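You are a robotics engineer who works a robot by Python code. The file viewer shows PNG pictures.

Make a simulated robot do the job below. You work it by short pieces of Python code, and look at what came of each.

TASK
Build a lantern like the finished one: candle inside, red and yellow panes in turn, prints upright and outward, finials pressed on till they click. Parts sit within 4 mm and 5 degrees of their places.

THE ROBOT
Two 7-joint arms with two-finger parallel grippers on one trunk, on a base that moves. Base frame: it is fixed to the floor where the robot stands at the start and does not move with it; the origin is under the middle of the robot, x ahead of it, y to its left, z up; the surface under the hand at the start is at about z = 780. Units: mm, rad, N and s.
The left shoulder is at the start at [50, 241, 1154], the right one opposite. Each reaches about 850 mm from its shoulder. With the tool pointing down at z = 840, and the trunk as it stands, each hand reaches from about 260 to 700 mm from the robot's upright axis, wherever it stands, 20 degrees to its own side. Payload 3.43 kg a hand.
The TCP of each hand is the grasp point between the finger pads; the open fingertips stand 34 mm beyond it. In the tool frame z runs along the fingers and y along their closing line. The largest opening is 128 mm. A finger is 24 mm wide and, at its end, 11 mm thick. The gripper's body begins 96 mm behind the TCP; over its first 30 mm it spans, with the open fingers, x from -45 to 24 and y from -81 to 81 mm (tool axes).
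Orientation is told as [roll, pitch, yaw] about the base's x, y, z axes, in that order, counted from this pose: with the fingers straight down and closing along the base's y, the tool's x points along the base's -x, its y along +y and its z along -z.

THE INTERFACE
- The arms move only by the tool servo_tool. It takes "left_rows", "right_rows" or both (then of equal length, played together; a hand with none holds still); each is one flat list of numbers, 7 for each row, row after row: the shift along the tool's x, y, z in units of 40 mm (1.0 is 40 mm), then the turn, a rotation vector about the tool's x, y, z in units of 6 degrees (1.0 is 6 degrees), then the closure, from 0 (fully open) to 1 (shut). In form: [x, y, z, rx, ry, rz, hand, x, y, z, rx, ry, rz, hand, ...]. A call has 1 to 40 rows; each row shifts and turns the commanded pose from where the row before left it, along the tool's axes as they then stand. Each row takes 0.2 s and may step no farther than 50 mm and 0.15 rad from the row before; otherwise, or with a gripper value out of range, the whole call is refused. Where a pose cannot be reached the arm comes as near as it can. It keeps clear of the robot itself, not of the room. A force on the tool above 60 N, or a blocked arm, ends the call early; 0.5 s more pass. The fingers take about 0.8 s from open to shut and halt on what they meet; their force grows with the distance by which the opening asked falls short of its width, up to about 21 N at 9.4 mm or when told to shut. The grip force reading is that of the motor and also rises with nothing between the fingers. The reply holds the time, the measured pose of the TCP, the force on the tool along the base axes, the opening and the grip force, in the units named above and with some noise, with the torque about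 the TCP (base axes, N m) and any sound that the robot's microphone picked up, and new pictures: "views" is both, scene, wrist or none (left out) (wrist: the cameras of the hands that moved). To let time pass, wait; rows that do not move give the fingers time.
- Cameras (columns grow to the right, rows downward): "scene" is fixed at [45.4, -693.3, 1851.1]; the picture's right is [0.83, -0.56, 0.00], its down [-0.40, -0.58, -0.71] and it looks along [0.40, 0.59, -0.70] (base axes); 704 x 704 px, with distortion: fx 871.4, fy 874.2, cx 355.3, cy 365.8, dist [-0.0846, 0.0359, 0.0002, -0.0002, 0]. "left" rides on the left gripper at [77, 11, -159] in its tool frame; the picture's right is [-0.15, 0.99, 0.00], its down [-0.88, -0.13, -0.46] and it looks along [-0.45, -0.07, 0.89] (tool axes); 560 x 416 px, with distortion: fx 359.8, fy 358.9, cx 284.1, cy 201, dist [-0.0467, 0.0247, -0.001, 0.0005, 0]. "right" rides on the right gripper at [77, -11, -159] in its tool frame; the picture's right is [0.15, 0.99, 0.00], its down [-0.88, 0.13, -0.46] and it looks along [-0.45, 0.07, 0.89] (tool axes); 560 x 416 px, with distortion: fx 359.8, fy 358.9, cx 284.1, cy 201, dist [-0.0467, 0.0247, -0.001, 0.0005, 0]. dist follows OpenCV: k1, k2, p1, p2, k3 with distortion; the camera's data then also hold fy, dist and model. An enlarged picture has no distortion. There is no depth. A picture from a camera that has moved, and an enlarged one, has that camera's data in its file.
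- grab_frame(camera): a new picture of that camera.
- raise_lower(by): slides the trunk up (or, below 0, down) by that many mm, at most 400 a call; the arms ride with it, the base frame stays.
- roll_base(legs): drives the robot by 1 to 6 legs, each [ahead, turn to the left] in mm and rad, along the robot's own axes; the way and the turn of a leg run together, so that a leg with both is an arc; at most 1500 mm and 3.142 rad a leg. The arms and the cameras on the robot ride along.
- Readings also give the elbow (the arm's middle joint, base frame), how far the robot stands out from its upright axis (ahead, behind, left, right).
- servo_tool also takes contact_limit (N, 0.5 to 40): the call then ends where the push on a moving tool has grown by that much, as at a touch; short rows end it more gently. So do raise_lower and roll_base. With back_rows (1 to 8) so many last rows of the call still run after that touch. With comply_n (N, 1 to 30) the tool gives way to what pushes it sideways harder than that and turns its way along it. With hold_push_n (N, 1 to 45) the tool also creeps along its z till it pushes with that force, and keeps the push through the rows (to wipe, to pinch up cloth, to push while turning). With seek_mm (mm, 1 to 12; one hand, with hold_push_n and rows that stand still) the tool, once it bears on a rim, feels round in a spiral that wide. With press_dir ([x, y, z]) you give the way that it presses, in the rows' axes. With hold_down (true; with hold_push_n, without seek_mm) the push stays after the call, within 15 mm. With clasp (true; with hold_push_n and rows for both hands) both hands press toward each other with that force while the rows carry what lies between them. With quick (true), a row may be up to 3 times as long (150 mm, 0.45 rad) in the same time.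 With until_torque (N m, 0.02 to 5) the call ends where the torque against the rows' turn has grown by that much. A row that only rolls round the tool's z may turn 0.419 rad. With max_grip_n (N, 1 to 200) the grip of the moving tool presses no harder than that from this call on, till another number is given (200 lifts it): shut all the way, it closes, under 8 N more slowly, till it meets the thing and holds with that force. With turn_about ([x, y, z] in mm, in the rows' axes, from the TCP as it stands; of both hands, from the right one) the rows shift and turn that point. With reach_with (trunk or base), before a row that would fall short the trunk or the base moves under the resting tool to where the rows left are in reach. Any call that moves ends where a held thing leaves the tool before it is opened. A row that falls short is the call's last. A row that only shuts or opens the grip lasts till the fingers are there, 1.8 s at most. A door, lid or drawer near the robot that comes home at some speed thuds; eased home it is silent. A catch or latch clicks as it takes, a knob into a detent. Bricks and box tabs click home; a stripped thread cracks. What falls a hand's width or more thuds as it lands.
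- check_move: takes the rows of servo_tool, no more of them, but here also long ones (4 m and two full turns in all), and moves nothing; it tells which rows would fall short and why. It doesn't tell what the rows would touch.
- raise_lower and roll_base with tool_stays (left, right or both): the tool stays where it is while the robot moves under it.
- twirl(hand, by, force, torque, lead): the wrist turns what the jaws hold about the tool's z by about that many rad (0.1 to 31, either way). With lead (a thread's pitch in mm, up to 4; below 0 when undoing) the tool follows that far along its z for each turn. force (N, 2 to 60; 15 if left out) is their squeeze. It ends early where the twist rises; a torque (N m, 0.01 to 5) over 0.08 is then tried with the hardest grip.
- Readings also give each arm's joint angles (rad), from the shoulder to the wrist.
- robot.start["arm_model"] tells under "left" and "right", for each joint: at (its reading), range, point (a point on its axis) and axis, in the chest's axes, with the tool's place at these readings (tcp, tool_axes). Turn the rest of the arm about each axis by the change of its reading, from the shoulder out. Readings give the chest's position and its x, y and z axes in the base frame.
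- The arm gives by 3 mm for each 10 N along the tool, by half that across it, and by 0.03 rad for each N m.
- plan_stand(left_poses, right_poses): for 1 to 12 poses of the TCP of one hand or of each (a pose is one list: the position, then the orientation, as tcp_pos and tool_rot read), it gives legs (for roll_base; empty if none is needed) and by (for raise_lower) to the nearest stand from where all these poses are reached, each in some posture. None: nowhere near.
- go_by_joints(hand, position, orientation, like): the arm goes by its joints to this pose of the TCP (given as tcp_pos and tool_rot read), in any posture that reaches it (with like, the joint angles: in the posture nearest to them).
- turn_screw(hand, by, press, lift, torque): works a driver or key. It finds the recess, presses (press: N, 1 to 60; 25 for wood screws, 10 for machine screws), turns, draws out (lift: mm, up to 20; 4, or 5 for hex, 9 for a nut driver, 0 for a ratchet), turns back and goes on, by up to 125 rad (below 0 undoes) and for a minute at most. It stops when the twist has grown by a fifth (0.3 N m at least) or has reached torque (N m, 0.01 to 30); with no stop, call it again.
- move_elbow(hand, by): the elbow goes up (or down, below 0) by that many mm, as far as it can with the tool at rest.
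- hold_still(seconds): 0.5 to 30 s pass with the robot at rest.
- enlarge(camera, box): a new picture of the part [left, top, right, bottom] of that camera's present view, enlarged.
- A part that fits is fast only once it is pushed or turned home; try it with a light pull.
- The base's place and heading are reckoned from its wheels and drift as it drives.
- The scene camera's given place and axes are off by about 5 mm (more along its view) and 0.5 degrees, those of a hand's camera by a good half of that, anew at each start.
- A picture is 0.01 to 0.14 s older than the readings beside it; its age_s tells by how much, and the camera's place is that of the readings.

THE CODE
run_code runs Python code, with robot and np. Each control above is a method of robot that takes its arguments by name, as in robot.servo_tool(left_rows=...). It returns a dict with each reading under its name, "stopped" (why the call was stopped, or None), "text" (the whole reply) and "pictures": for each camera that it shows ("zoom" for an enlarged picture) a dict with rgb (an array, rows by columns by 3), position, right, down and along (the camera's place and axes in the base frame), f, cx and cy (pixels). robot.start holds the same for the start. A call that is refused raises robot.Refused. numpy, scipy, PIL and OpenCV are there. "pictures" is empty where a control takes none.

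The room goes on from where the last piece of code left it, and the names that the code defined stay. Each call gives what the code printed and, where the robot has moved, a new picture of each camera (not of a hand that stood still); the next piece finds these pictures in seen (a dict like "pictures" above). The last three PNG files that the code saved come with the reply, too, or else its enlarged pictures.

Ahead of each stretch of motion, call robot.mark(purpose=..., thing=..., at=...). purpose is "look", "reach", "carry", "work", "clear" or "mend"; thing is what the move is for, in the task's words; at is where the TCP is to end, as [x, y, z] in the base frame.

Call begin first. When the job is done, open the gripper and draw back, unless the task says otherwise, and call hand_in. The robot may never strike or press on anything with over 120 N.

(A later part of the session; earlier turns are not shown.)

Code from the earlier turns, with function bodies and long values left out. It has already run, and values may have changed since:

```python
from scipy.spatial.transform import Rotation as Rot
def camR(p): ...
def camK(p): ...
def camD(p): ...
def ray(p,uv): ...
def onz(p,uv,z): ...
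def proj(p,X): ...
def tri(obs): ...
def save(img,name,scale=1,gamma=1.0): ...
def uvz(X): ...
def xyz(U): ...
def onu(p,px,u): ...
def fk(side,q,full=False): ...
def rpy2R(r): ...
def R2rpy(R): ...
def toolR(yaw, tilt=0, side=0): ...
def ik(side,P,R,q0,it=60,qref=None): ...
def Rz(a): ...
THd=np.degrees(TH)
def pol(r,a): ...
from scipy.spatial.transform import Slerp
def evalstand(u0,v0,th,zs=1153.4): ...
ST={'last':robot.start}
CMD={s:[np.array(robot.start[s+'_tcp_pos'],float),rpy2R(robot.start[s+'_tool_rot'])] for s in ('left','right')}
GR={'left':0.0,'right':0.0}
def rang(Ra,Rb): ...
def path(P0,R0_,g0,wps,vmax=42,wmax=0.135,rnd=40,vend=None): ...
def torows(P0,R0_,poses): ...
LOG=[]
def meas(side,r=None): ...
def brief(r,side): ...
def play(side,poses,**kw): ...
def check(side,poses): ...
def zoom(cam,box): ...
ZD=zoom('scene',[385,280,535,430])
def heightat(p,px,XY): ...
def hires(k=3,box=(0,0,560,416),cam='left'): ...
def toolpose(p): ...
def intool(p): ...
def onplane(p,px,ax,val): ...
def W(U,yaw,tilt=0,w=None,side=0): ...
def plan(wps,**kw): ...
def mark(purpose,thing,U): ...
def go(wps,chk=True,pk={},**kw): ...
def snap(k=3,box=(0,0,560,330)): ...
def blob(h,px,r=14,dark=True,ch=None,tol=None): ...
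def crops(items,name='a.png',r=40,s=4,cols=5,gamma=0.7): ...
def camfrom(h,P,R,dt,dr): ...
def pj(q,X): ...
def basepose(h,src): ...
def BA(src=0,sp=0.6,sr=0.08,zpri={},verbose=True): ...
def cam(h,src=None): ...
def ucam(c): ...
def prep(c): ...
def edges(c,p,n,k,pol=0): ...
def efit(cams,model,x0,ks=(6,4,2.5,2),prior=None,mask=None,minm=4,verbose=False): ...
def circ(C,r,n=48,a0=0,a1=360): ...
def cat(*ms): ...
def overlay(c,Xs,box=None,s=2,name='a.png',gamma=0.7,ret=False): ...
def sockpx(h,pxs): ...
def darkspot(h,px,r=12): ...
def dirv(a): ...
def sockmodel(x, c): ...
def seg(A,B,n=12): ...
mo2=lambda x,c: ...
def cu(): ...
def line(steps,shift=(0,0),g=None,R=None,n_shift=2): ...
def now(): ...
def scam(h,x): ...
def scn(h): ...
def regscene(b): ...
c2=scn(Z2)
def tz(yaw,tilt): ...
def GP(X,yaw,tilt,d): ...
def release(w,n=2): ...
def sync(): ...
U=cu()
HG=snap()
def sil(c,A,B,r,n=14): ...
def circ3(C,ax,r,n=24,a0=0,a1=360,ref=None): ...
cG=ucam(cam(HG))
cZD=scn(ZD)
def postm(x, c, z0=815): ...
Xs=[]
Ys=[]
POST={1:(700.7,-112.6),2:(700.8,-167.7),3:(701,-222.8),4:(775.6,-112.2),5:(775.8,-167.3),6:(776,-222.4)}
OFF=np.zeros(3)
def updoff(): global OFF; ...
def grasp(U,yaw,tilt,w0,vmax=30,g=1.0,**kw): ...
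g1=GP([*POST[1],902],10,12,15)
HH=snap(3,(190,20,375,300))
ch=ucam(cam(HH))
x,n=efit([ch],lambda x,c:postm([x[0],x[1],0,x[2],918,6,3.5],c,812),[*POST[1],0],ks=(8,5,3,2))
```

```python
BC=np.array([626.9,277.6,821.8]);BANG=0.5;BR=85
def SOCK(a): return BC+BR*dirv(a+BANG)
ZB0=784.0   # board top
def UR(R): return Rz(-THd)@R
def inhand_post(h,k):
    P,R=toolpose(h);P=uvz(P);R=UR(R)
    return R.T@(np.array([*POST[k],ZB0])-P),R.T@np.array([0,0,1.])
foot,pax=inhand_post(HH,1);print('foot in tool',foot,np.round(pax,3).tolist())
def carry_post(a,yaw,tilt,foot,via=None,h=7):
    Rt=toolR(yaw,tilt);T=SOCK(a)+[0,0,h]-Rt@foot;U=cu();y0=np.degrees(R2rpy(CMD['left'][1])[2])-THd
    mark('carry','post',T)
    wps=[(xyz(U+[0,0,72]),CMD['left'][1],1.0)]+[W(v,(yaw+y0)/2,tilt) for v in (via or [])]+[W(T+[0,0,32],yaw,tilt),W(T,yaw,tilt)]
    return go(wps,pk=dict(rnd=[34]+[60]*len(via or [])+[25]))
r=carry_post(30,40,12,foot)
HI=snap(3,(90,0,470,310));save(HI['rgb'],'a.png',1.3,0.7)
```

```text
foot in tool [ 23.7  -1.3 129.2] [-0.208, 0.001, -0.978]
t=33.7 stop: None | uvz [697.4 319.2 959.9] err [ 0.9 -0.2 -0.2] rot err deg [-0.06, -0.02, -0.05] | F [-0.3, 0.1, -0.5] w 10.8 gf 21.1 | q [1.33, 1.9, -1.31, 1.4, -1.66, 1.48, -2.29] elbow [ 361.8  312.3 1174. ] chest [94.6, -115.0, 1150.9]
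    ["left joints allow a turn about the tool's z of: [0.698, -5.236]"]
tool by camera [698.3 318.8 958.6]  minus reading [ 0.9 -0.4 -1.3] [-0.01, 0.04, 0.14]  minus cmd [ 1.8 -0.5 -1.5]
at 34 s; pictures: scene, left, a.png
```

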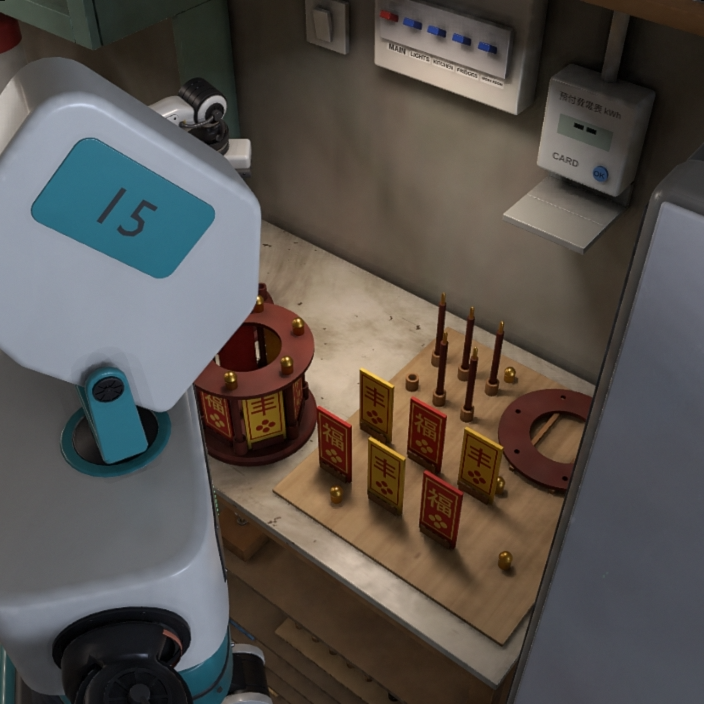

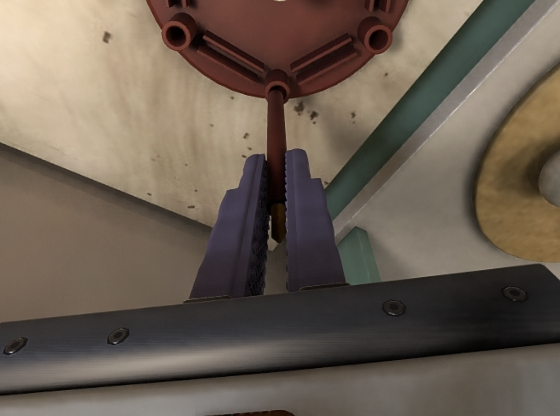

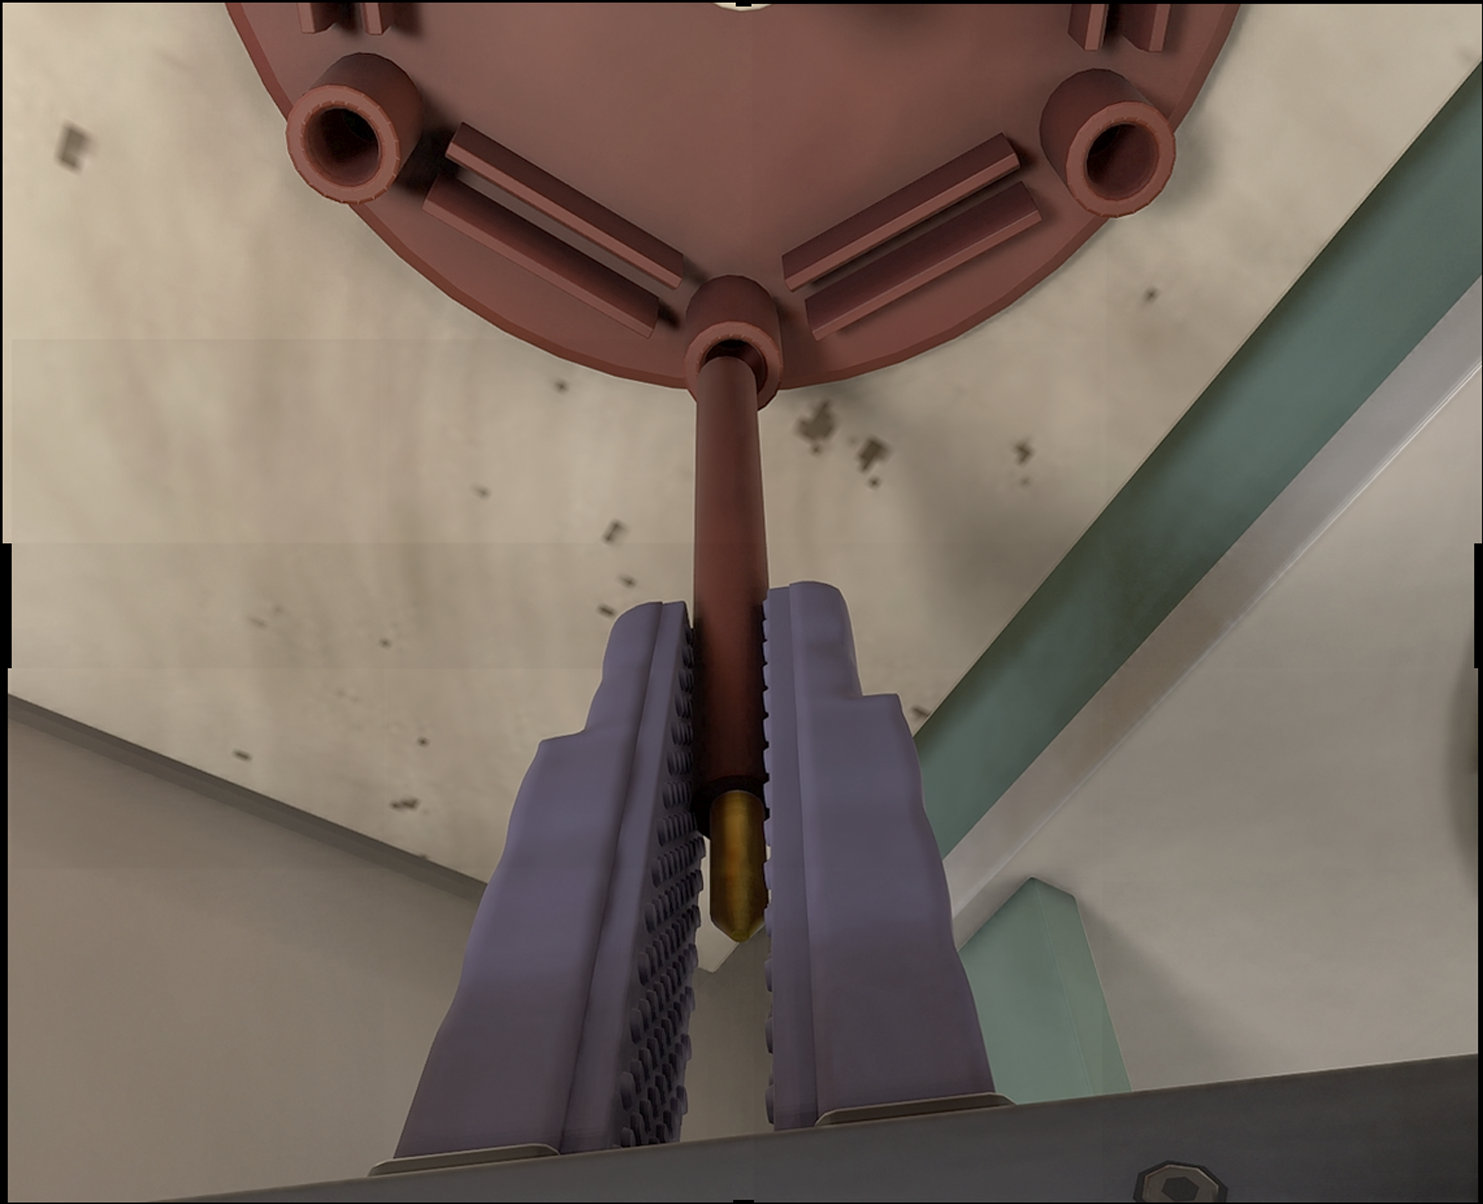

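```python
def fitbase(c,angs=range(30,360,60),free_z=False,ks=(6,4,3,2),mask=None):
    def mo(x,c): return cat(*[circ(np.array([x[0],x[1],x[3]])+BR*dirv(a+x[2]),r,36) for a in angs for r in (10.35,7.15)])
    x,n=efit([c],mo,[BC[0],BC[1],BANG,BC[2]],ks=ks,prior=lambda x:[(x[2]-BANG)*5,(x[3]-BC[2])*(0.3 if free_z else 30)],mask=mask)
    return x,n,mo(x,c)[0]
def fitfoot(h,foot,pax,r=6.0):
    c=ucam(cam(h));P,R=toolpose(h);P=uvz(P);R=UR(R);F=P+R@foot;ax=R@pax;tow=c['position']-F
    def mo(x,c):
        F2=F+[x[0],x[1],0];a2=ax+R[:,1]*x[2]
        return cat(sil(c,F2+a2*2,F2+a2*75,r,16),circ3(F2+a2*0.3,a2,r-0.1,24,-70,76,ref=tow))
    x,n=efit([c],mo,[0,0,0],ks=(7,4,3,2));return F+[x[0],x[1],0],ax+R[:,1]*x[2],n,mo(x,c)[0]
def aim_post(h,a,foot,pax,angs):
    c=ucam(cam(h));xb,n,Xb=fitbase(c,angs);xz=fitbase(c,angs,True)[0];F,ax,nf,Xf=fitfoot(h,foot,pax)
    S=np.array([xb[0],xb[1],xb[3]])+BR*dirv(a+xb[2]);d=(S-F)[:2]
    print('base',np.round(xb,2).tolist(),n,'free z',np.round(xz,2).tolist(),'| foot',F,'axis',np.round(ax,3).tolist(),nf,'| shift',np.round(d,2).tolist())
    p=pj(c,S);overlay(c,[Xb,Xf],box=(p[0]-110,p[1]-80,p[0]+110,p[1]+140),s=4);return d,F[2]-S[2]
d,hh=aim_post(HI,30,foot,pax,(330,30,90))
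```

```text
base [627.85, 279.27, 0.5, 820.47] 163 free z [627.85, 279.27, 0.5, 820.46] | foot [701.7 321.  827.3] axis [0.001, 0.001, 1.0] 56 | shift [-0.63, 1.4]
at 34 s; pictures: a.png
```

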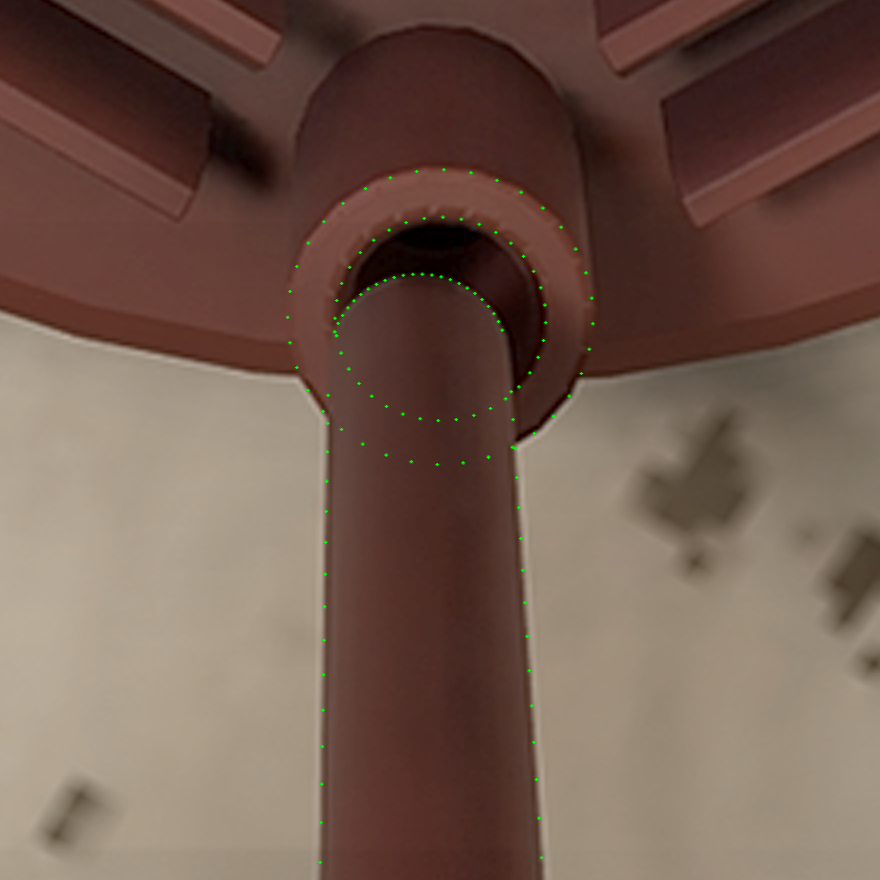

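```python
def lower(total,shift,slow=8,lim=4,over=5,first=(1,2,3)):
    st=list(first);rest=total-sum(st)-slow+over
    n=max(int(np.ceil((total-sum(st)-slow+3)/4.8)),0)
    if n: st+=[(total-sum(st)-slow+3)/n]*n
    st+=[2]*int(np.ceil((total+over-sum(st))/2))
    z0=now()[0][2];r=play('left',line(st,shift),contact_limit=lim);U=now()[0];print('went down %.1f of expected %.1f'%(z0-U[2],total),U);return r,z0-U[2]
mark('carry','post',cu()+[d[0],d[1],-36])
r,dz=lower(36,d)
```

```text
t=37.1 stop: stopped in row 14 (left hand): the force on the tool changed by as much as was asked; the commanded pose now lies on the row's line, as far along as the tool got | uvz [698.  321.  924.2] err [0. 0. 0.] rot err deg [0.0, 0.0, 0.0] | F [1.1, 1.5, 0.7] w 10.9 gf 20.7 | q [1.3, 1.9, -1.41, 1.4, -1.63, 1.35, -2.27] elbow [ 361.8  312.3 1174. ] chest [94.5, -115.0, 1150.8]
    ["left joints allow a turn about the tool's z of: [0.698, -5.236]", "stopped in row 14 (left hand): the force on the tool changed by as much as was asked; the commanded pose now lies on the row's line, as far along as the tool got"]
went down 35.6 of expected 36.0 [696.  320.4 923. ]
at 37 s; pictures: scene, left
```

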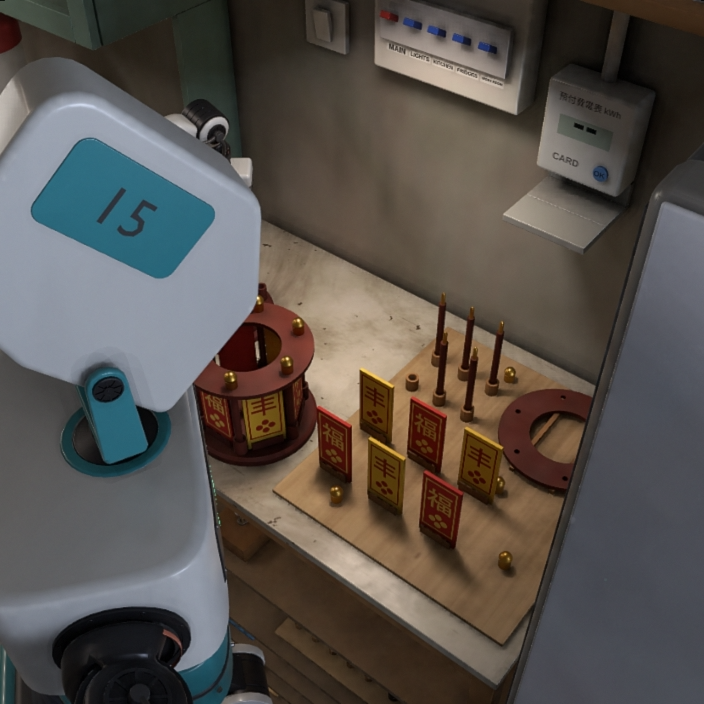

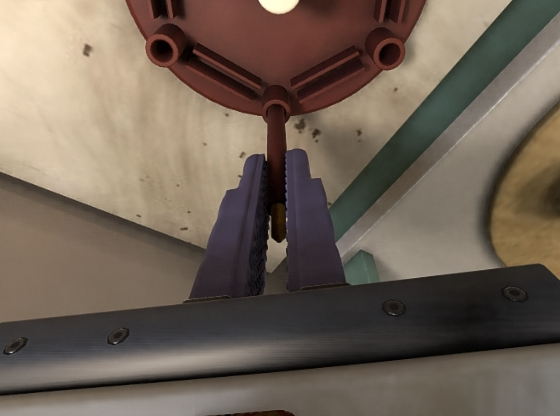

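```python
import re
def path(P0,R0_,g0,wps,vmax=44,wmax=0.14,rnd=40,acc=11,vcorner=24,vstart=None,vend=None):
    Ps=[np.array(P0,float)]+[np.array(w[0],float) for w in wps];Rs=[R0_]+[w[1] for w in wps];gs=[g0]+[w[2] for w in wps]
    L=[max(np.linalg.norm(Ps[i+1]-Ps[i]),rang(Rs[i],Rs[i+1])*vmax/wmax,1e-3) for i in range(len(wps))]
    s=np.r_[0,np.cumsum(L)];sl=Slerp(s,Rot.from_matrix(np.array(Rs)));Pa=np.array(Ps)
    rr=[0]+[min(rnd if np.isscalar(rnd) else rnd[i-1],L[i-1]*(0.5 if i>1 else 0.6),L[i]*(0.5 if i<len(L)-1 else 0.6)) for i in range(1,len(L))]+[0]
    def at(t):
        t=min(max(t,0),s[-1]);P=np.array([np.interp(t,s,Pa[:,j]) for j in range(3)])
        for i in range(1,len(L)):
            r=rr[i]
            if r>0 and abs(t-s[i])<r:
                a=(t-s[i]+r)/(2*r);A=Pa[i]+(Pa[i-1]-Pa[i])*r/L[i-1];B=Pa[i]+(Pa[i+1]-Pa[i])*r/L[i]
                P=(1-a)**2*A+2*a*(1-a)*Pa[i]+a*a*B
        return P,sl(t).as_matrix(),float(np.interp(t,s,gs))
    t=np.linspace(0,s[-1],max(int(s[-1]*2),50));v=np.full(len(t),float(vmax))
    for i in range(1,len(L)):
        a,b=Pa[i]-Pa[i-1],Pa[i+1]-Pa[i];ca=a@b/max(np.linalg.norm(a)*np.linalg.norm(b),1e-6)
        if ca<0.6: v=np.minimum(v,np.sqrt(vcorner**2+2*acc*np.maximum(np.abs(t-s[i])-rr[i]*0.5,0)))
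    v=np.minimum(v,np.sqrt(9+2*acc*t));v=np.minimum(v,np.sqrt(4+2*acc*0.6*(s[-1]-t)))
    if vstart: v=np.minimum(v,np.sqrt(vstart[0]**2+2*acc*np.maximum(t-vstart[1],0)))
    if vend: v=np.minimum(v,np.sqrt(vend[0]**2+2*acc*np.maximum(s[-1]-t-vend[1],0)))
    T=np.r_[0,np.cumsum(np.diff(t)/((v[1:]+v[:-1])/2))];n=max(int(np.ceil(T[-1])),1)
    return [at(np.interp(k*T[-1]/n,T,t)) for k in range(1,n+1)]
def play(side,poses,**kw):
    rows=torows(*CMD[side],poses);r=None;start=(CMD[side][0],CMD[side][1],GR[side]);nb=kw.get('back_rows',0)
    chunks=[(0,len(poses))] if len(poses)<=40 else [(i,min(i+40,len(poses))) for i in range(0,len(poses),40)]
    for i,j in chunks:
        r=robot.servo_tool(**{side+'_rows':rows[7*i:7*j]},**kw);ST['last']=r;LOG.append(r)
        if r['stopped']:
            m=re.search(r'row (\d+)',r['stopped']);k=i+(int(m.group(1)) if m else j-i);Pm,Rm_=meas(side,r)
            if "lies on the row's line" in r['stopped'] and not nb:
                A=([start]+poses)[max(k-1,0)];B=poses[k-1];dd=B[0]-A[0];f=(Pm-A[0])@dd/max(dd@dd,1e-9)
                CMD[side]=[A[0]+f*dd,B[1].copy()]
            else: CMD[side]=[Pm,Rm_]
            GR[side]=poses[k-1][2];break
    else:
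        CMD[side]=[poses[-1][0].copy(),poses[-1][1].copy()];GR[side]=poses[-1][2]
    brief(r,side);return r
def brief(r,side):
    P,R=meas(side,r)
    print('t=%.1f'%r['time'],'stop:',(r['stopped'] or '')[:110],'| uvz',uvz(P),'err',uvz(P-CMD[side][0]),'rot',np.round(uvz(np.degrees(Rot.from_matrix(R@CMD[side][1].T).as_rotvec())),2).tolist(),
      '| F',uvz(r[side+'_ft_force']),'w',r[side+'_width'],'gf',r[side+'_finger_force'],'| q',np.round(r[side+'_joint angles'],2).tolist(),'elbow',uvz(r[side+'_elbow']))
    ex=[l for l in r['text'].split('\n') if not any(l.startswith(k) for k in ('time','left_','right_','trunk travel','robot x','stands out','chest ','left joints allow','stopped in'))]
    if ex: print('   ',ex)
CMD['left']=[xyz([695.9,320.7,924.0]),toolR(40+THd,12)]
OFFP=np.array([0.5,-0.8,0]);OFFB=np.array([0.9,-2.0,-0.2])
def let_go(thing,w,up):
    mark('clear',thing,cu()+[0,0,up]);return play('left',release(w,1))
def fetch_post(k,tilt,via=(),yaw=10):
    G=GP([*POST[k],902],yaw,tilt,15)-OFFP;U=cu();mark('reach','post',G)
    wps=[(xyz(U+[0,0,88]),CMD['left'][1],1-28/128)]+[W(v,25,tilt,28) for v in via]+[W(G+[0,0,88],yaw,tilt,28),W(G,yaw,tilt,26)]
    pp=plan(wps,rnd=[30]+[70]*len(via)+[30]);pp+=[(pp[-1][0],pp[-1][1],1.0)]
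    t=check('left',pp)
    if 'every row is in reach' not in t: print('NOT MOVED',t);return None
    print('rows',len(pp));return play('left',pp)
let_go('post',28,88)
r=fetch_post(2,12)
HH=snap(3,(190,20,375,300));save(HH['rgb'],'a.png',1,0.7);foot,pax=inhand_post(HH,2);print(foot)
```

```text
t=37.8 stop:  | uvz [697.9 321.  924.2] err [2.  0.3 0.2] rot [0.04, 0.22, -0.06] | F [ 0.1  0.2 -0.2] w 27.8 gf 0.2 | q [1.3, 1.9, -1.41, 1.4, -1.63, 1.35, -2.27] elbow [ 361.8  312.3 1174. ]
rows 23
t=43.3 stop:  | uvz [ 699.  -167.2  916.7] err [1.8 0.3 0. ] rot [0.05, 0.38, -0.03] | F [0.4 0.8 0.6] w 10.6 gf 20.7 | q [1.3, 0.93, -1.2, 1.59, -1.94, 1.69, -1.74] elbow [ 540.1  101.4 1104.6]
tool by camera [ 699.8 -167.8  915.8]  minus reading [ 0.7 -0.6 -0.9] [-0.02, -0.02, 0.06]  minus cmd [ 2.5 -0.3 -0.8]
[ 25.6  -0.3 129.3]
at 43 s; pictures: scene, left, a.png
```

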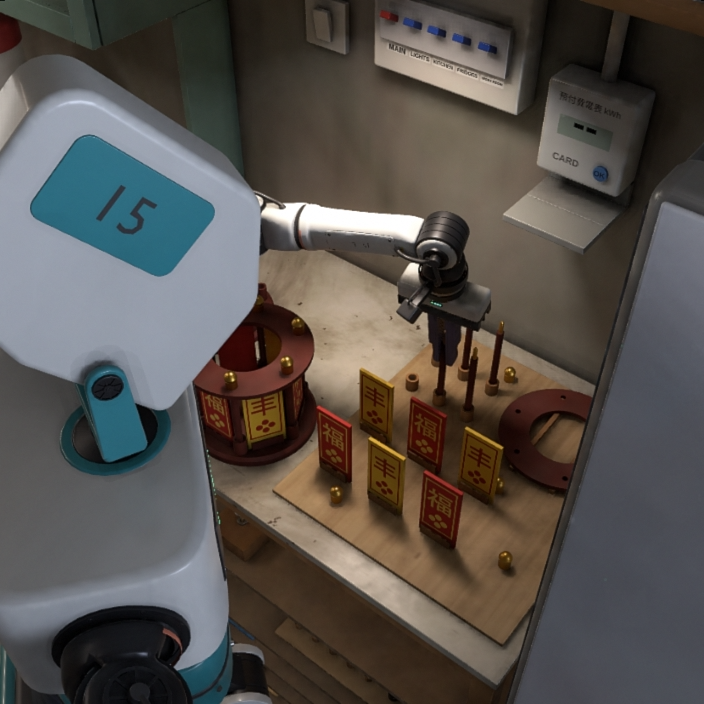

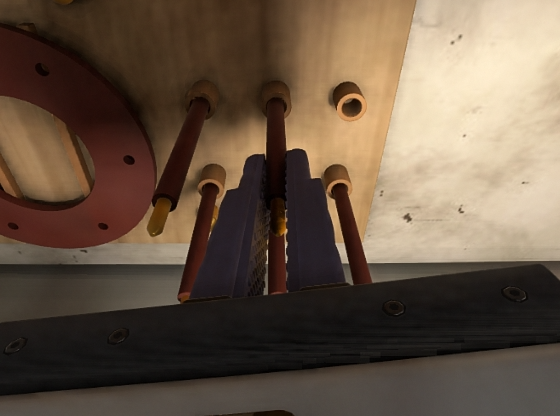

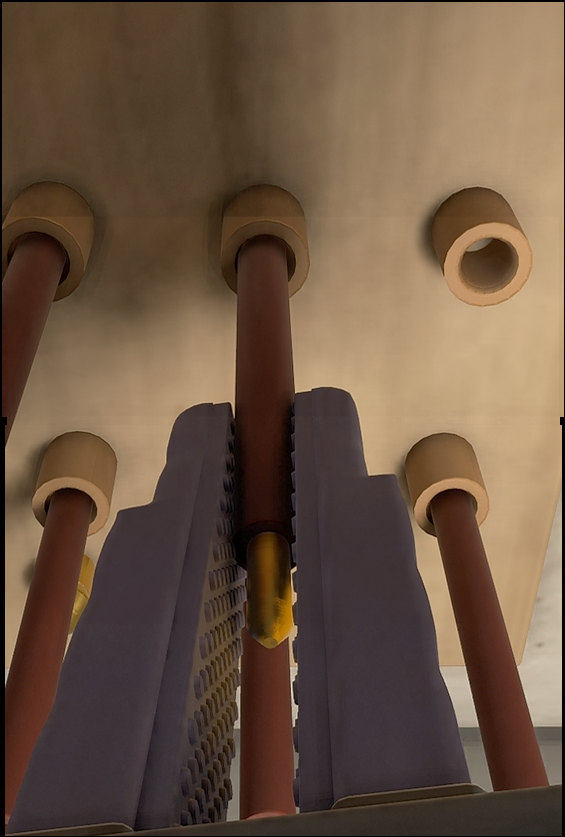

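```python
def carry_post(a,yaw,tilt,foot,via=(),h=7,lift=72,pre=34):
    Rt=toolR(yaw,tilt);f=foot*[1,0,1];T=SOCK(a)+[0,0,h]-Rt@f-OFFB;U=cu();y0=np.degrees(R2rpy(CMD['left'][1])[2])-THd
    mark('carry','post',T);pts=[U]+[np.array(v,float) for v in via]+[T];cs_=np.r_[0,np.cumsum([np.linalg.norm((pts[i+1]-pts[i])[:2]) for i in range(len(pts)-1)])]
    wps=[(xyz(U+[0,0,lift]),CMD['left'][1],1.0)]+[W(v,y0+(yaw-y0)*cs_[i+1]/cs_[-1],tilt) for i,v in enumerate(via)]+[W(T+[0,0,pre],yaw,tilt),W(T,yaw,tilt)]
    return go(wps,pk=dict(rnd=[34]+[60]*len(via)+[25],vstart=(14,25)))
r=carry_post(90,45,12,foot,via=[(645,255,1034)],pre=55)
HI=snap(3,(90,0,470,200));d,hh=aim_post(HI,90,foot,pax,(30,90,150));print(hh)
```

```text
t=48.2 stop:  | uvz [625.1 363.4 960.5] err [ 1.1  0.1 -0.3] rot [0.06, 0.26, -0.12] | F [-0.1  0.1 -0.4] w 10.7 gf 21.0 | q [1.44, 2.13, -1.4, 1.56, -1.66, 1.5, -2.27] elbow [ 292.5  334.2 1169.6]
tool by camera [623.9 362.8 959.9]  minus reading [-1.2 -0.6 -0.6] [-0.02, 0.06, 0.1]  minus cmd [-0.1 -0.5 -0.9]
base [626.13, 279.19, 0.5, 821.79] 90 free z [626.51, 279.36, 0.48, 820.89] | foot [625.2 364.4 828.1] axis [0.002, -0.006, 1.0] 55 | shift [0.15, -0.25]
6.26170061869675
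at 48 s; pictures: scene, left, a.png
```

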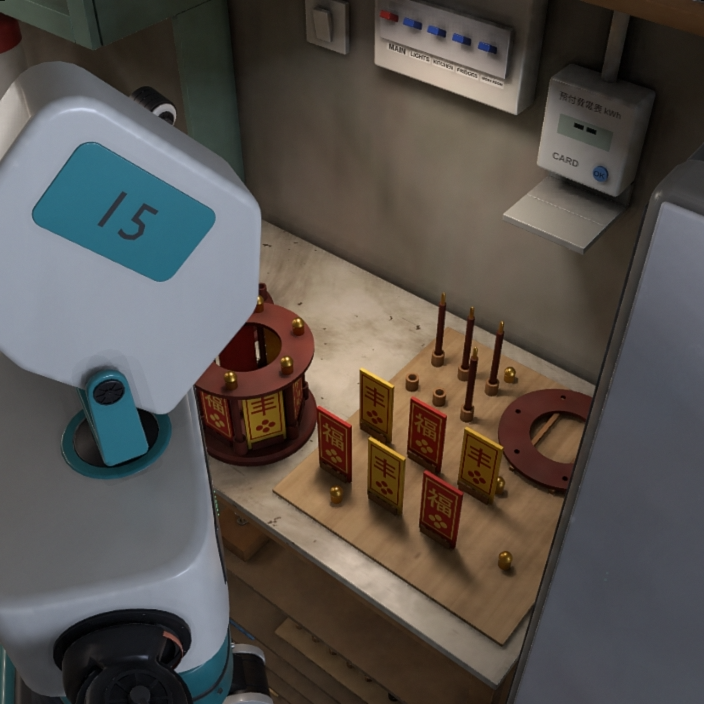

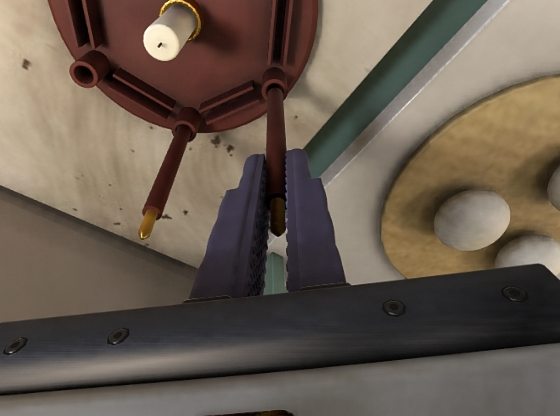

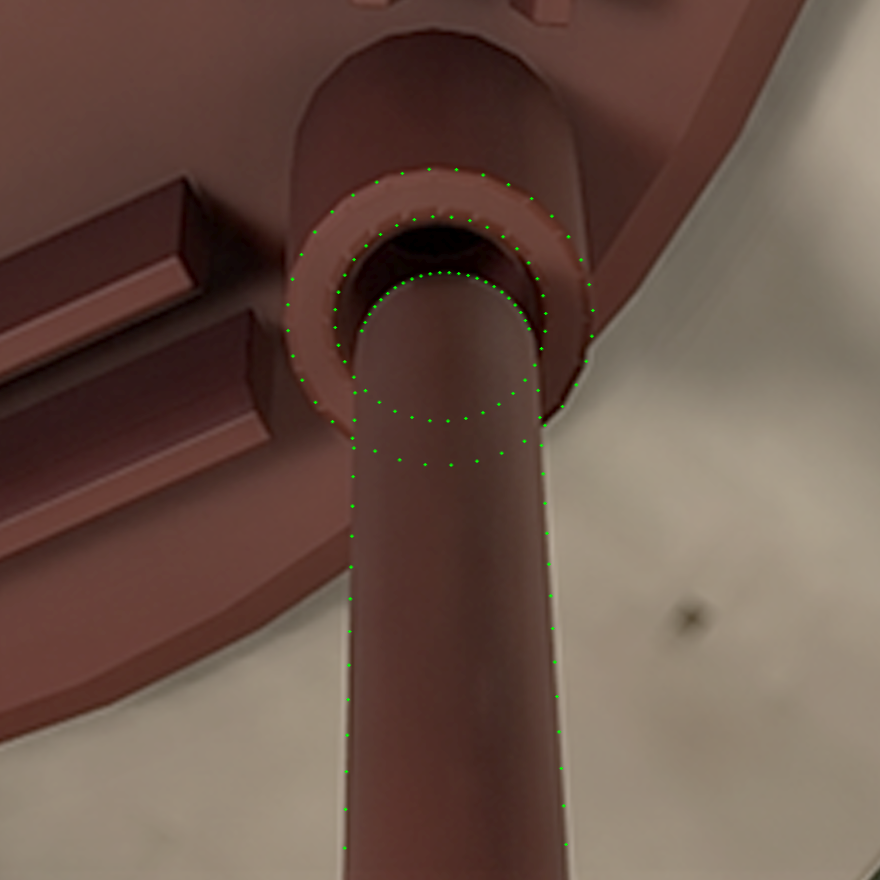

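```python
def seat_post(d,hh):
    exp=hh+29.3;mark('carry','post',cu()+[d[0],d[1],-exp]);r,dz=lower(exp,d)
    return bool(r['stopped']) and abs(dz-exp)<3
def gripped(r,lo,hi): return r is not None and not r['stopped'] and lo<r['left_width']<hi
if seat_post(d,hh):
    let_go('post',28,88)
    r=fetch_post(3,12,via=[(640,230,1015)])
    if gripped(r,9.5,12.5):
        HH=snap(3,(190,20,375,300));save(HH['rgb'],'b.png',1,0.7);foot,pax=inhand_post(HH,3);print(foot)
        r=carry_post(330,35,12,foot)
        HI=snap(3,(90,0,470,200));d,hh=aim_post(HI,330,foot,pax,(270,330,30));print(hh)
```

```text
t=51.5 stop: stopped in row 14 (left hand): the force on the tool changed by as much as was asked; the commanded pose now l | uvz [626.2 364.2 925.3] err [2.1 1.1 0. ] rot [-0.22, 0.06, -0.13] | F [-0.1  0.9  0.4] w 11.0 gf 21.0 | q [1.5, 2.13, -1.54, 1.57, -1.69, 1.4, -2.26] elbow [ 290.2  334.6 1164.9]
went down 35.8 of expected 35.6 [625.  364.3 924.1]
t=52.0 stop:  | uvz [624.9 363.3 924.6] err [ 0.7  0.3 -0.7] rot [-0.22, 0.06, -0.13] | F [0.6 0.5 0. ] w 28.2 gf 0.0 | q [1.5, 2.13, -1.54, 1.57, -1.69, 1.4, -2.26] elbow [ 289.3  334.5 1165.3]
rows 26
t=57.9 stop:  | uvz [ 698.3 -222.2  915.6] err [ 0.9  0.4 -1.1] rot [0.06, 0.33, 0.08] | F [-0.4  0.6  0.6] w 10.8 gf 20.3 | q [1.38, 0.77, -1.3, 1.45, -1.93, 1.67, -1.7] elbow [ 550.8   52.1 1113.7]
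tool by camera [ 698.2 -223.4  916. ]  minus reading [-0.1 -1.3  0.4] [-0.02, 0.06, 0.03]  minus cmd [ 0.8 -0.9 -0.7]
[ 23.8  -0.1 129.9]
t=62.2 stop:  | uvz [697.9 235.2 959.8] err [ 1.  -0.4 -1.2] rot [-0.06, -0.01, 0.26] | F [ 0.7  0.6 -0.5] w 10.9 gf 21.4 | q [1.33, 1.85, -1.28, 1.6, -1.68, 1.52, -2.12] elbow [ 374.9  309.3 1171.8]
tool by camera [699.5 235.  959.6]  minus reading [ 1.5 -0.2 -0.2] [-0.02, -0.01, -0.06]  minus cmd [ 2.5 -0.6 -1.4]
base [628.33, 278.99, 0.43, 821.8] 96 free z [628.42, 279.07, 0.43, 821.54] | foot [702.8 236.6 827.6] axis [-0.006, -0.003, 1.0] 54 | shift [-0.5, 0.4]
5.807604505254972
at 62 s; pictures: scene, left, b.png, a.png
```

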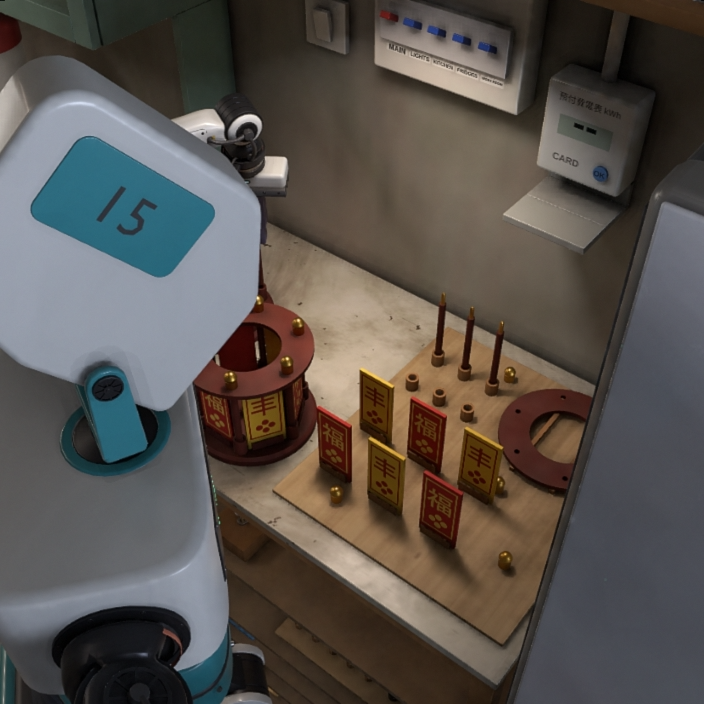

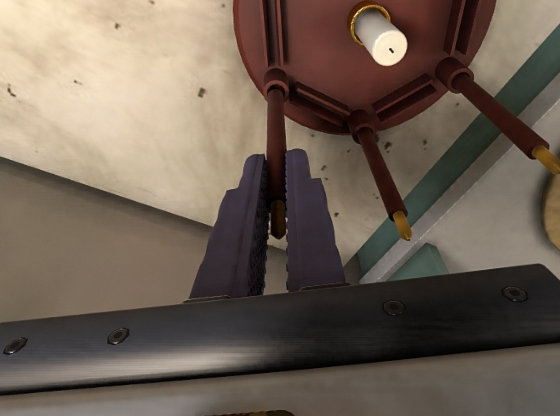

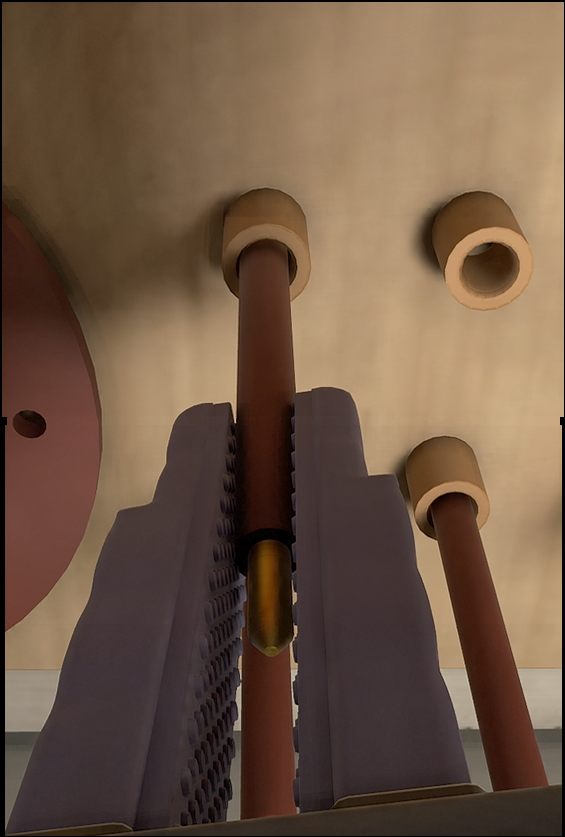

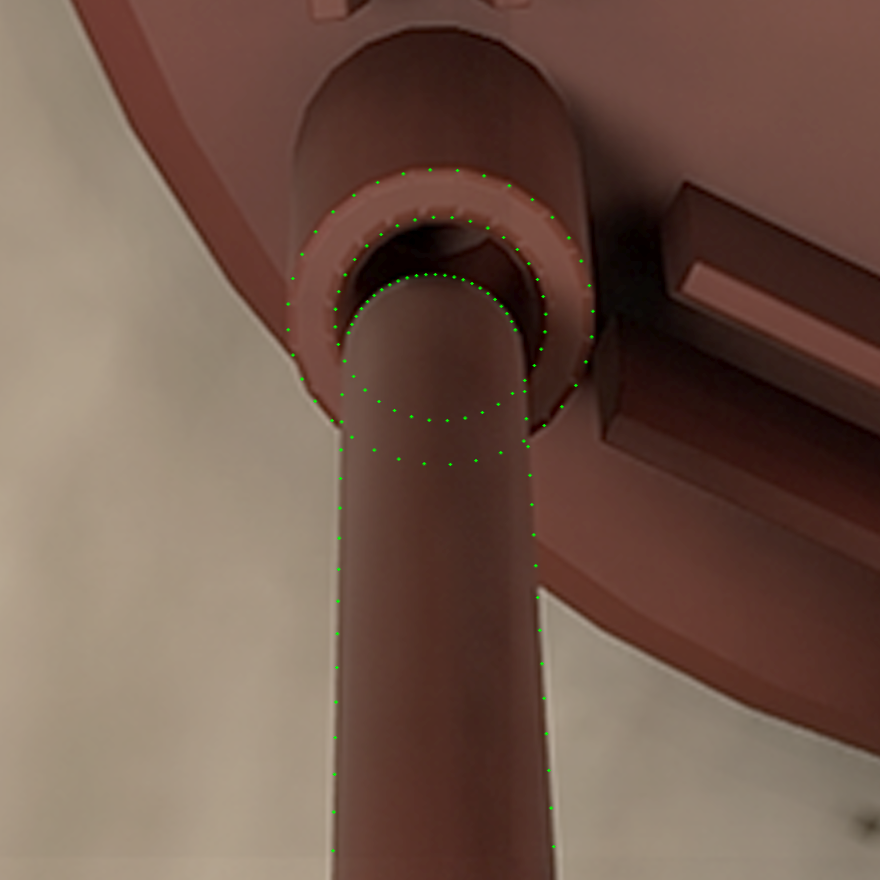

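```python
def fetch_back(k,via=(),tilt=22,yaw=5):
    G=GP([*POST[k],902],yaw,tilt,15)-OFFP;U=cu();mark('reach','post',G)
    pre=G-68*dirv(yaw)+[0,0,30]
    wps=[(xyz(U+[0,0,85]),CMD['left'][1],1-28/128)]+[W(v,22,tilt,28) for v in via]+[W(pre,yaw,tilt,28),W(G,yaw,tilt,26)]
    pp=plan(wps,rnd=[30]+[70]*len(via)+[35]);pp+=[(pp[-1][0],pp[-1][1],1.0)]
    t=check('left',pp)
    if 'every row is in reach' not in t: print('NOT MOVED',t);return None
    print('rows',len(pp));return play('left',pp)
def carry_post(a,yaw,tilt,foot,via=(),h=7,lift=72,pre=34,r0=34):
    Rt=toolR(yaw,tilt);f=foot*[1,0,1];T=SOCK(a)+[0,0,h]-Rt@f-OFFB;U=cu();y0=np.degrees(R2rpy(CMD['left'][1])[2])-THd
    mark('carry','post',T);pts=[U]+[np.array(v,float) for v in via]+[T];cs_=np.r_[0,np.cumsum([np.linalg.norm((pts[i+1]-pts[i])[:2]) for i in range(len(pts)-1)])]
    wps=[(xyz(U+[0,0,lift]),CMD['left'][1],1.0)]+[W(v,y0+(yaw-y0)*cs_[i+1]/cs_[-1],tilt) for i,v in enumerate(via)]+[W(T+[0,0,pre],yaw,tilt),W(T,yaw,tilt)]
    return go(wps,pk=dict(rnd=[r0]+[60]*len(via)+[25],vstart=(12,25)))
OFFP=np.array([1.0,-0.6,-0.4])
if seat_post(d,hh):
    let_go('post',28,85)
    r=fetch_back(4,via=[(690,120,1005)])
    if gripped(r,9.5,12.5):
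        HH=snap(3,(190,0,375,300));save(HH['rgb'],'b.png',1,0.7);foot,pax=inhand_post(HH,4);print(foot)
```

```text
t=65.6 stop: stopped in row 14 (left hand): the force on the tool changed by as much as was asked; the commanded pose now l | uvz [698.4 236.  923.5] err [ 1.9 -0.   0. ] rot [0.19, 0.02, 0.19] | F [0.3 1.  1.4] w 10.9 gf 20.6 | q [1.29, 1.85, -1.36, 1.61, -1.68, 1.39, -2.1] elbow [ 377.   308.3 1176. ]
went down 36.7 of expected 35.1 [698.1 235.9 922.9]
t=66.5 stop:  | uvz [698.3 236.  923.5] err [1.8 0.  0. ] rot [0.19, 0.02, 0.19] | F [-0.1  0.3 -0.6] w 27.8 gf 0.0 | q [1.29, 1.86, -1.37, 1.61, -1.68, 1.39, -2.1] elbow [ 377.   308.3 1176. ]
rows 20
t=71.4 stop:  | uvz [ 770.9 -110.7  916.2] err [ 1.9  1.4 -0.1] rot [0.04, 0.17, -0.02] | F [-0.   0.6  0. ] w 10.8 gf 21.3 | q [1.26, 1.06, -1.2, 1.56, -2.08, 1.53, -1.96] elbow [ 532.2  140.7 1108.2]
tool by camera [ 770.1 -114.   916.1]  minus reading [-0.8 -3.3 -0.1] [-0.1, -0.1, -0.04]  minus cmd [ 1.1 -1.9 -0.2]
[ 44.1   1.4 124.6]
at 71 s; pictures: scene, left, b.png
```

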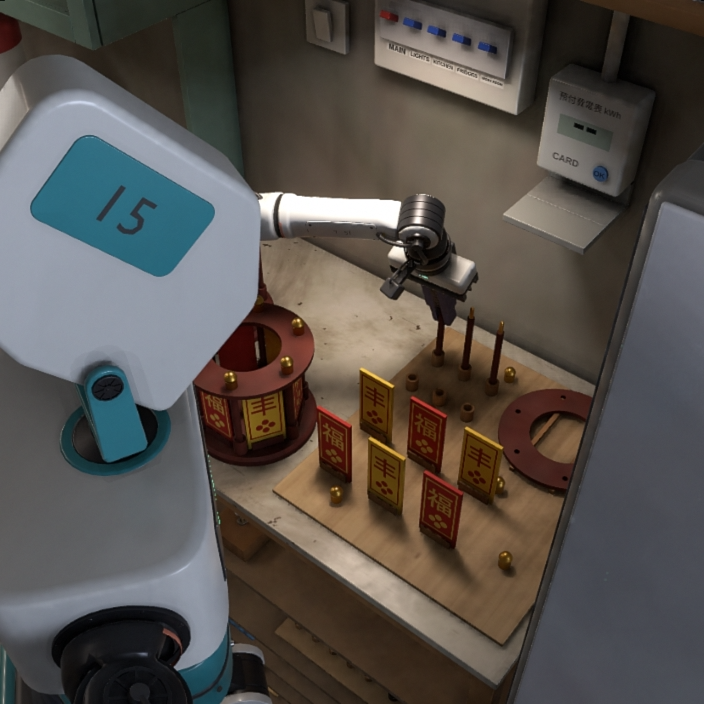

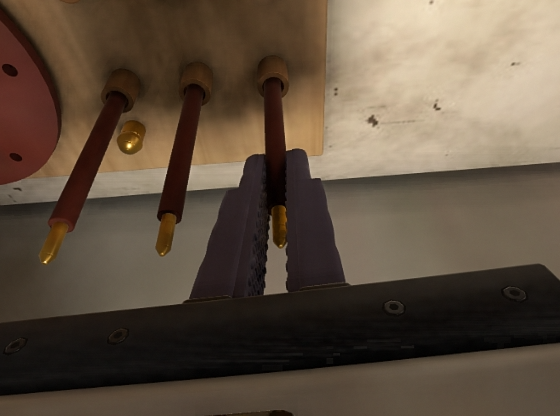

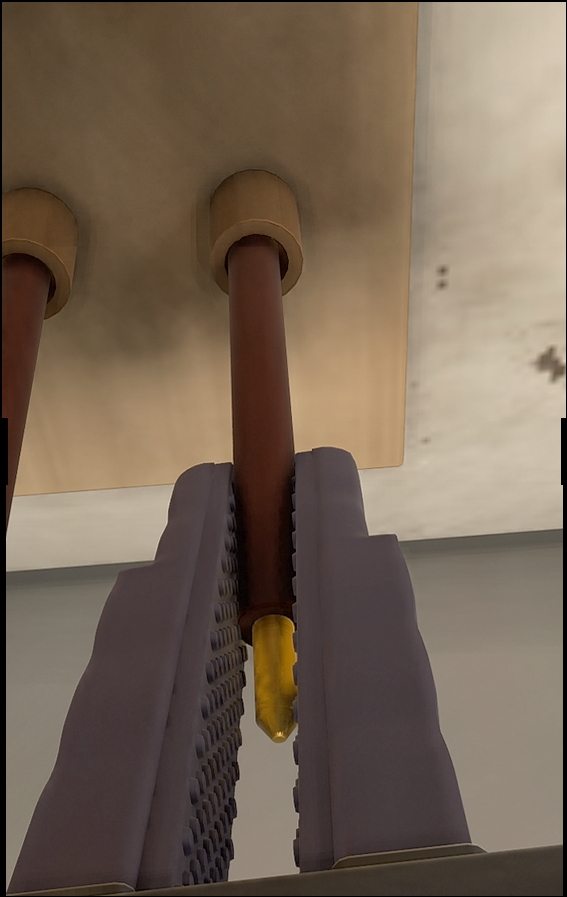

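```python
r=carry_post(150,35,22,foot,via=[(680,80,990),(580,215,995)],lift=55,r0=24)
HI=snap(3,(90,0,470,200));d,hh=aim_post(HI,150,foot,pax,(90,150,210));print(hh)
```

```text
t=75.9 stop:  | uvz [548.7 318.1 961.9] err [1.4 0.  0.8] rot [0.06, 0.11, -0.09] | F [-0.2 -1.  -0.6] w 10.8 gf 21.1 | q [1.47, 2.48, -1.46, 2.11, -1.78, 1.33, -2.21] elbow [ 183.   334.9 1180.2]
tool by camera [548.5 316.9 960.6]  minus reading [-0.2 -1.3 -1.3] [-0.13, 0.19, 0.12]  minus cmd [ 1.3 -1.2 -0.5]
base [626.87, 278.88, 0.48, 821.8] 112 free z [627.01, 278.91, 0.51, 821.48] | foot [552.9 319.8 828.5] axis [0.006, -0.002, 1.0] 52 | shift [-0.01, 0.93]
6.694919572469644
at 76 s; pictures: scene, left, a.png
```

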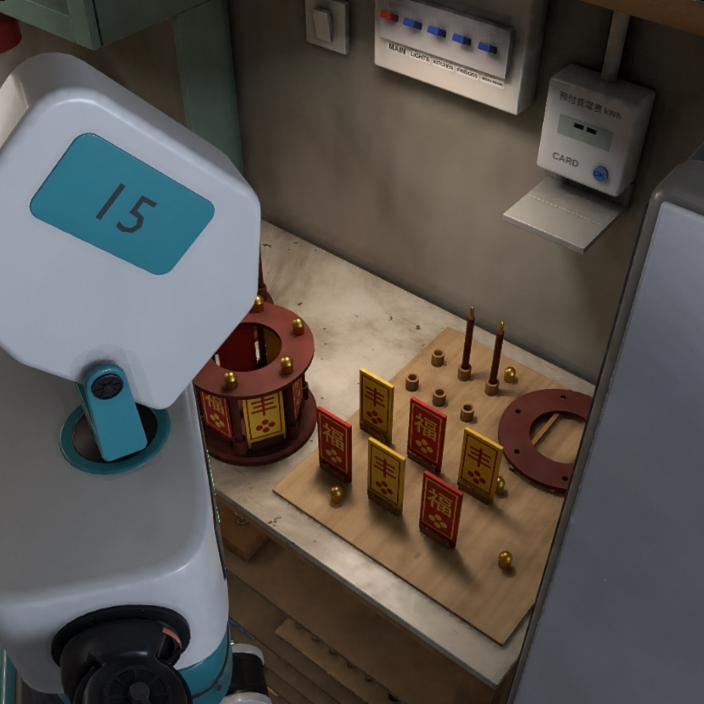

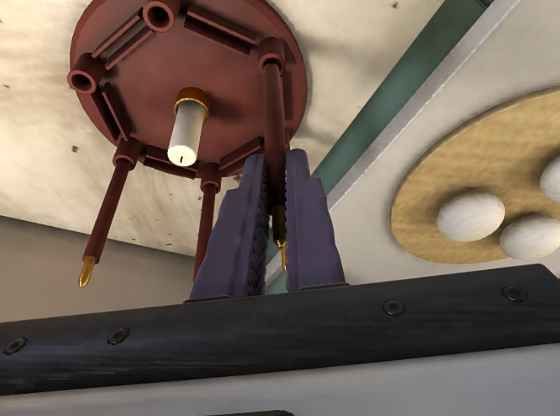

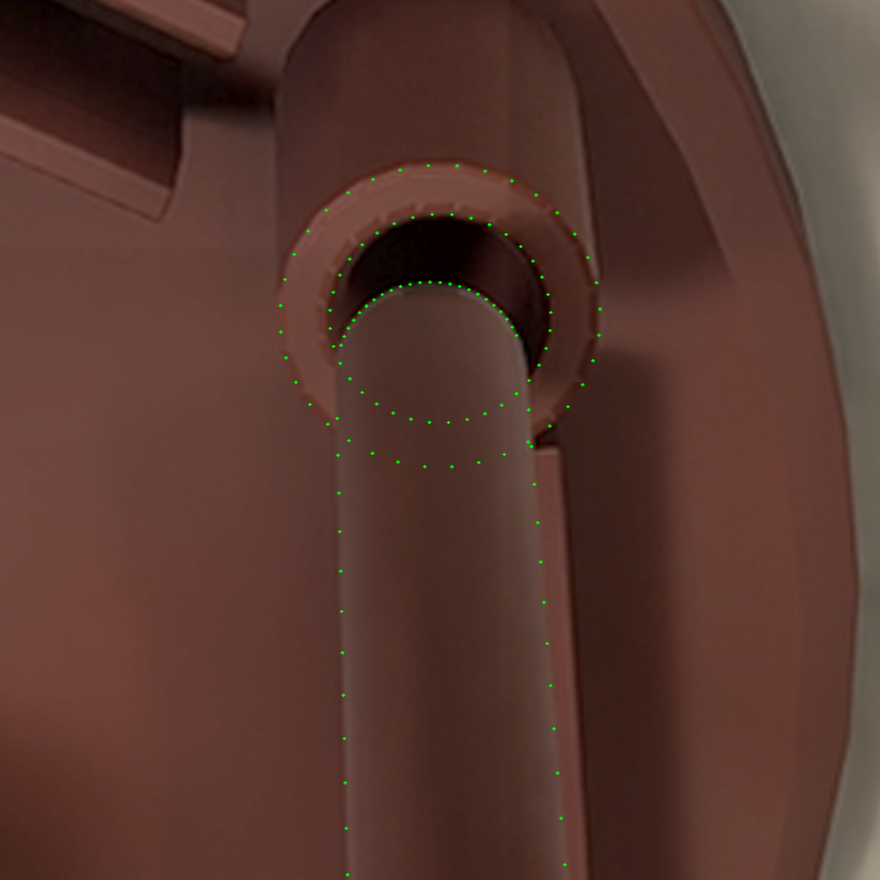

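```python
if seat_post(d,hh):
    let_go('post',28,85)
    r=fetch_back(5,via=[(660,130,1015)])
    if gripped(r,9.5,12.5):
        HH=snap(3,(190,0,375,300));save(HH['rgb'],'b.png',1,0.7);foot,pax=inhand_post(HH,5);print(foot)
        r=carry_post(210,50,22,foot,via=[(665,90,995)],lift=55,r0=24)
        if r:
            HI=snap(3,(90,0,470,200));d,hh=aim_post(HI,210,foot,pax,(150,210,270));print(hh)
```

```text
t=79.3 stop: stopped in row 14 (left hand): the force on the tool changed by as much as was asked; the commanded pose now l | uvz [549.6 319.3 924.7] err [2.4 0.3 0. ] rot [-0.1, 0.14, -0.02] | F [1.2 0.6 0.5] w 10.8 gf 20.8 | q [1.49, 2.47, -1.6, 2.11, -1.87, 1.24, -2.18] elbow [ 183.6  330.7 1172.9]
went down 35.9 of expected 36.0 [550.7 318.7 924.7]
t=79.8 stop:  | uvz [548.5 318.2 924.9] err [ 1.2 -0.8  0.2] rot [-0.03, 0.05, -0.02] | F [ 0.4 -0.2  0.3] w 27.7 gf 0.0 | q [1.49, 2.47, -1.6, 2.11, -1.87, 1.24, -2.18] elbow [ 182.4  330.8 1172.9]
rows 24
t=85.4 stop:  | uvz [ 770.4 -167.4  915.2] err [ 1.2 -0.3 -1.1] rot [-0.05, -0.01, 0.17] | F [-0.3 -0.1 -0.8] w 10.9 gf 20.8 | q [1.27, 0.89, -1.19, 1.45, -2.13, 1.56, -1.92] elbow [ 539.4   90.4 1104.2]
tool by camera [ 772.9 -167.1  914.4]  minus reading [ 2.5  0.4 -0.8] [0.03, 0.13, 0.17]  minus cmd [ 3.7  0.1 -1.9]
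[ 45.9  -0.5 122.1]
t=89.6 stop:  | uvz [552.2 234.6 958.5] err [ 1.4  0.6 -0.9] rot [0.21, 0.24, 0.01] | F [-0.4  0.3 -0.1] w 10.9 gf 20.4 | q [1.31, 2.28, -1.36, 2.29, -1.83, 1.46, -1.57] elbow [ 247.1  333.4 1208.9]
tool by camera [552.2 233.9 957.7]  minus reading [-0.  -0.7 -0.8] [-0.12, -0.05, 0.04]  minus cmd [ 1.4 -0.1 -1.7]
base [627.29, 280.27, 0.53, 820.97] 161 free z [627.3, 280.28, 0.53, 820.95] | foot [555.9 238.6 827.3] axis [0.004, -0.005, 1.0] 41 | shift [-1.83, -1.47]
6.360140882379369
at 90 s; pictures: scene, left, b.png, a.png
```

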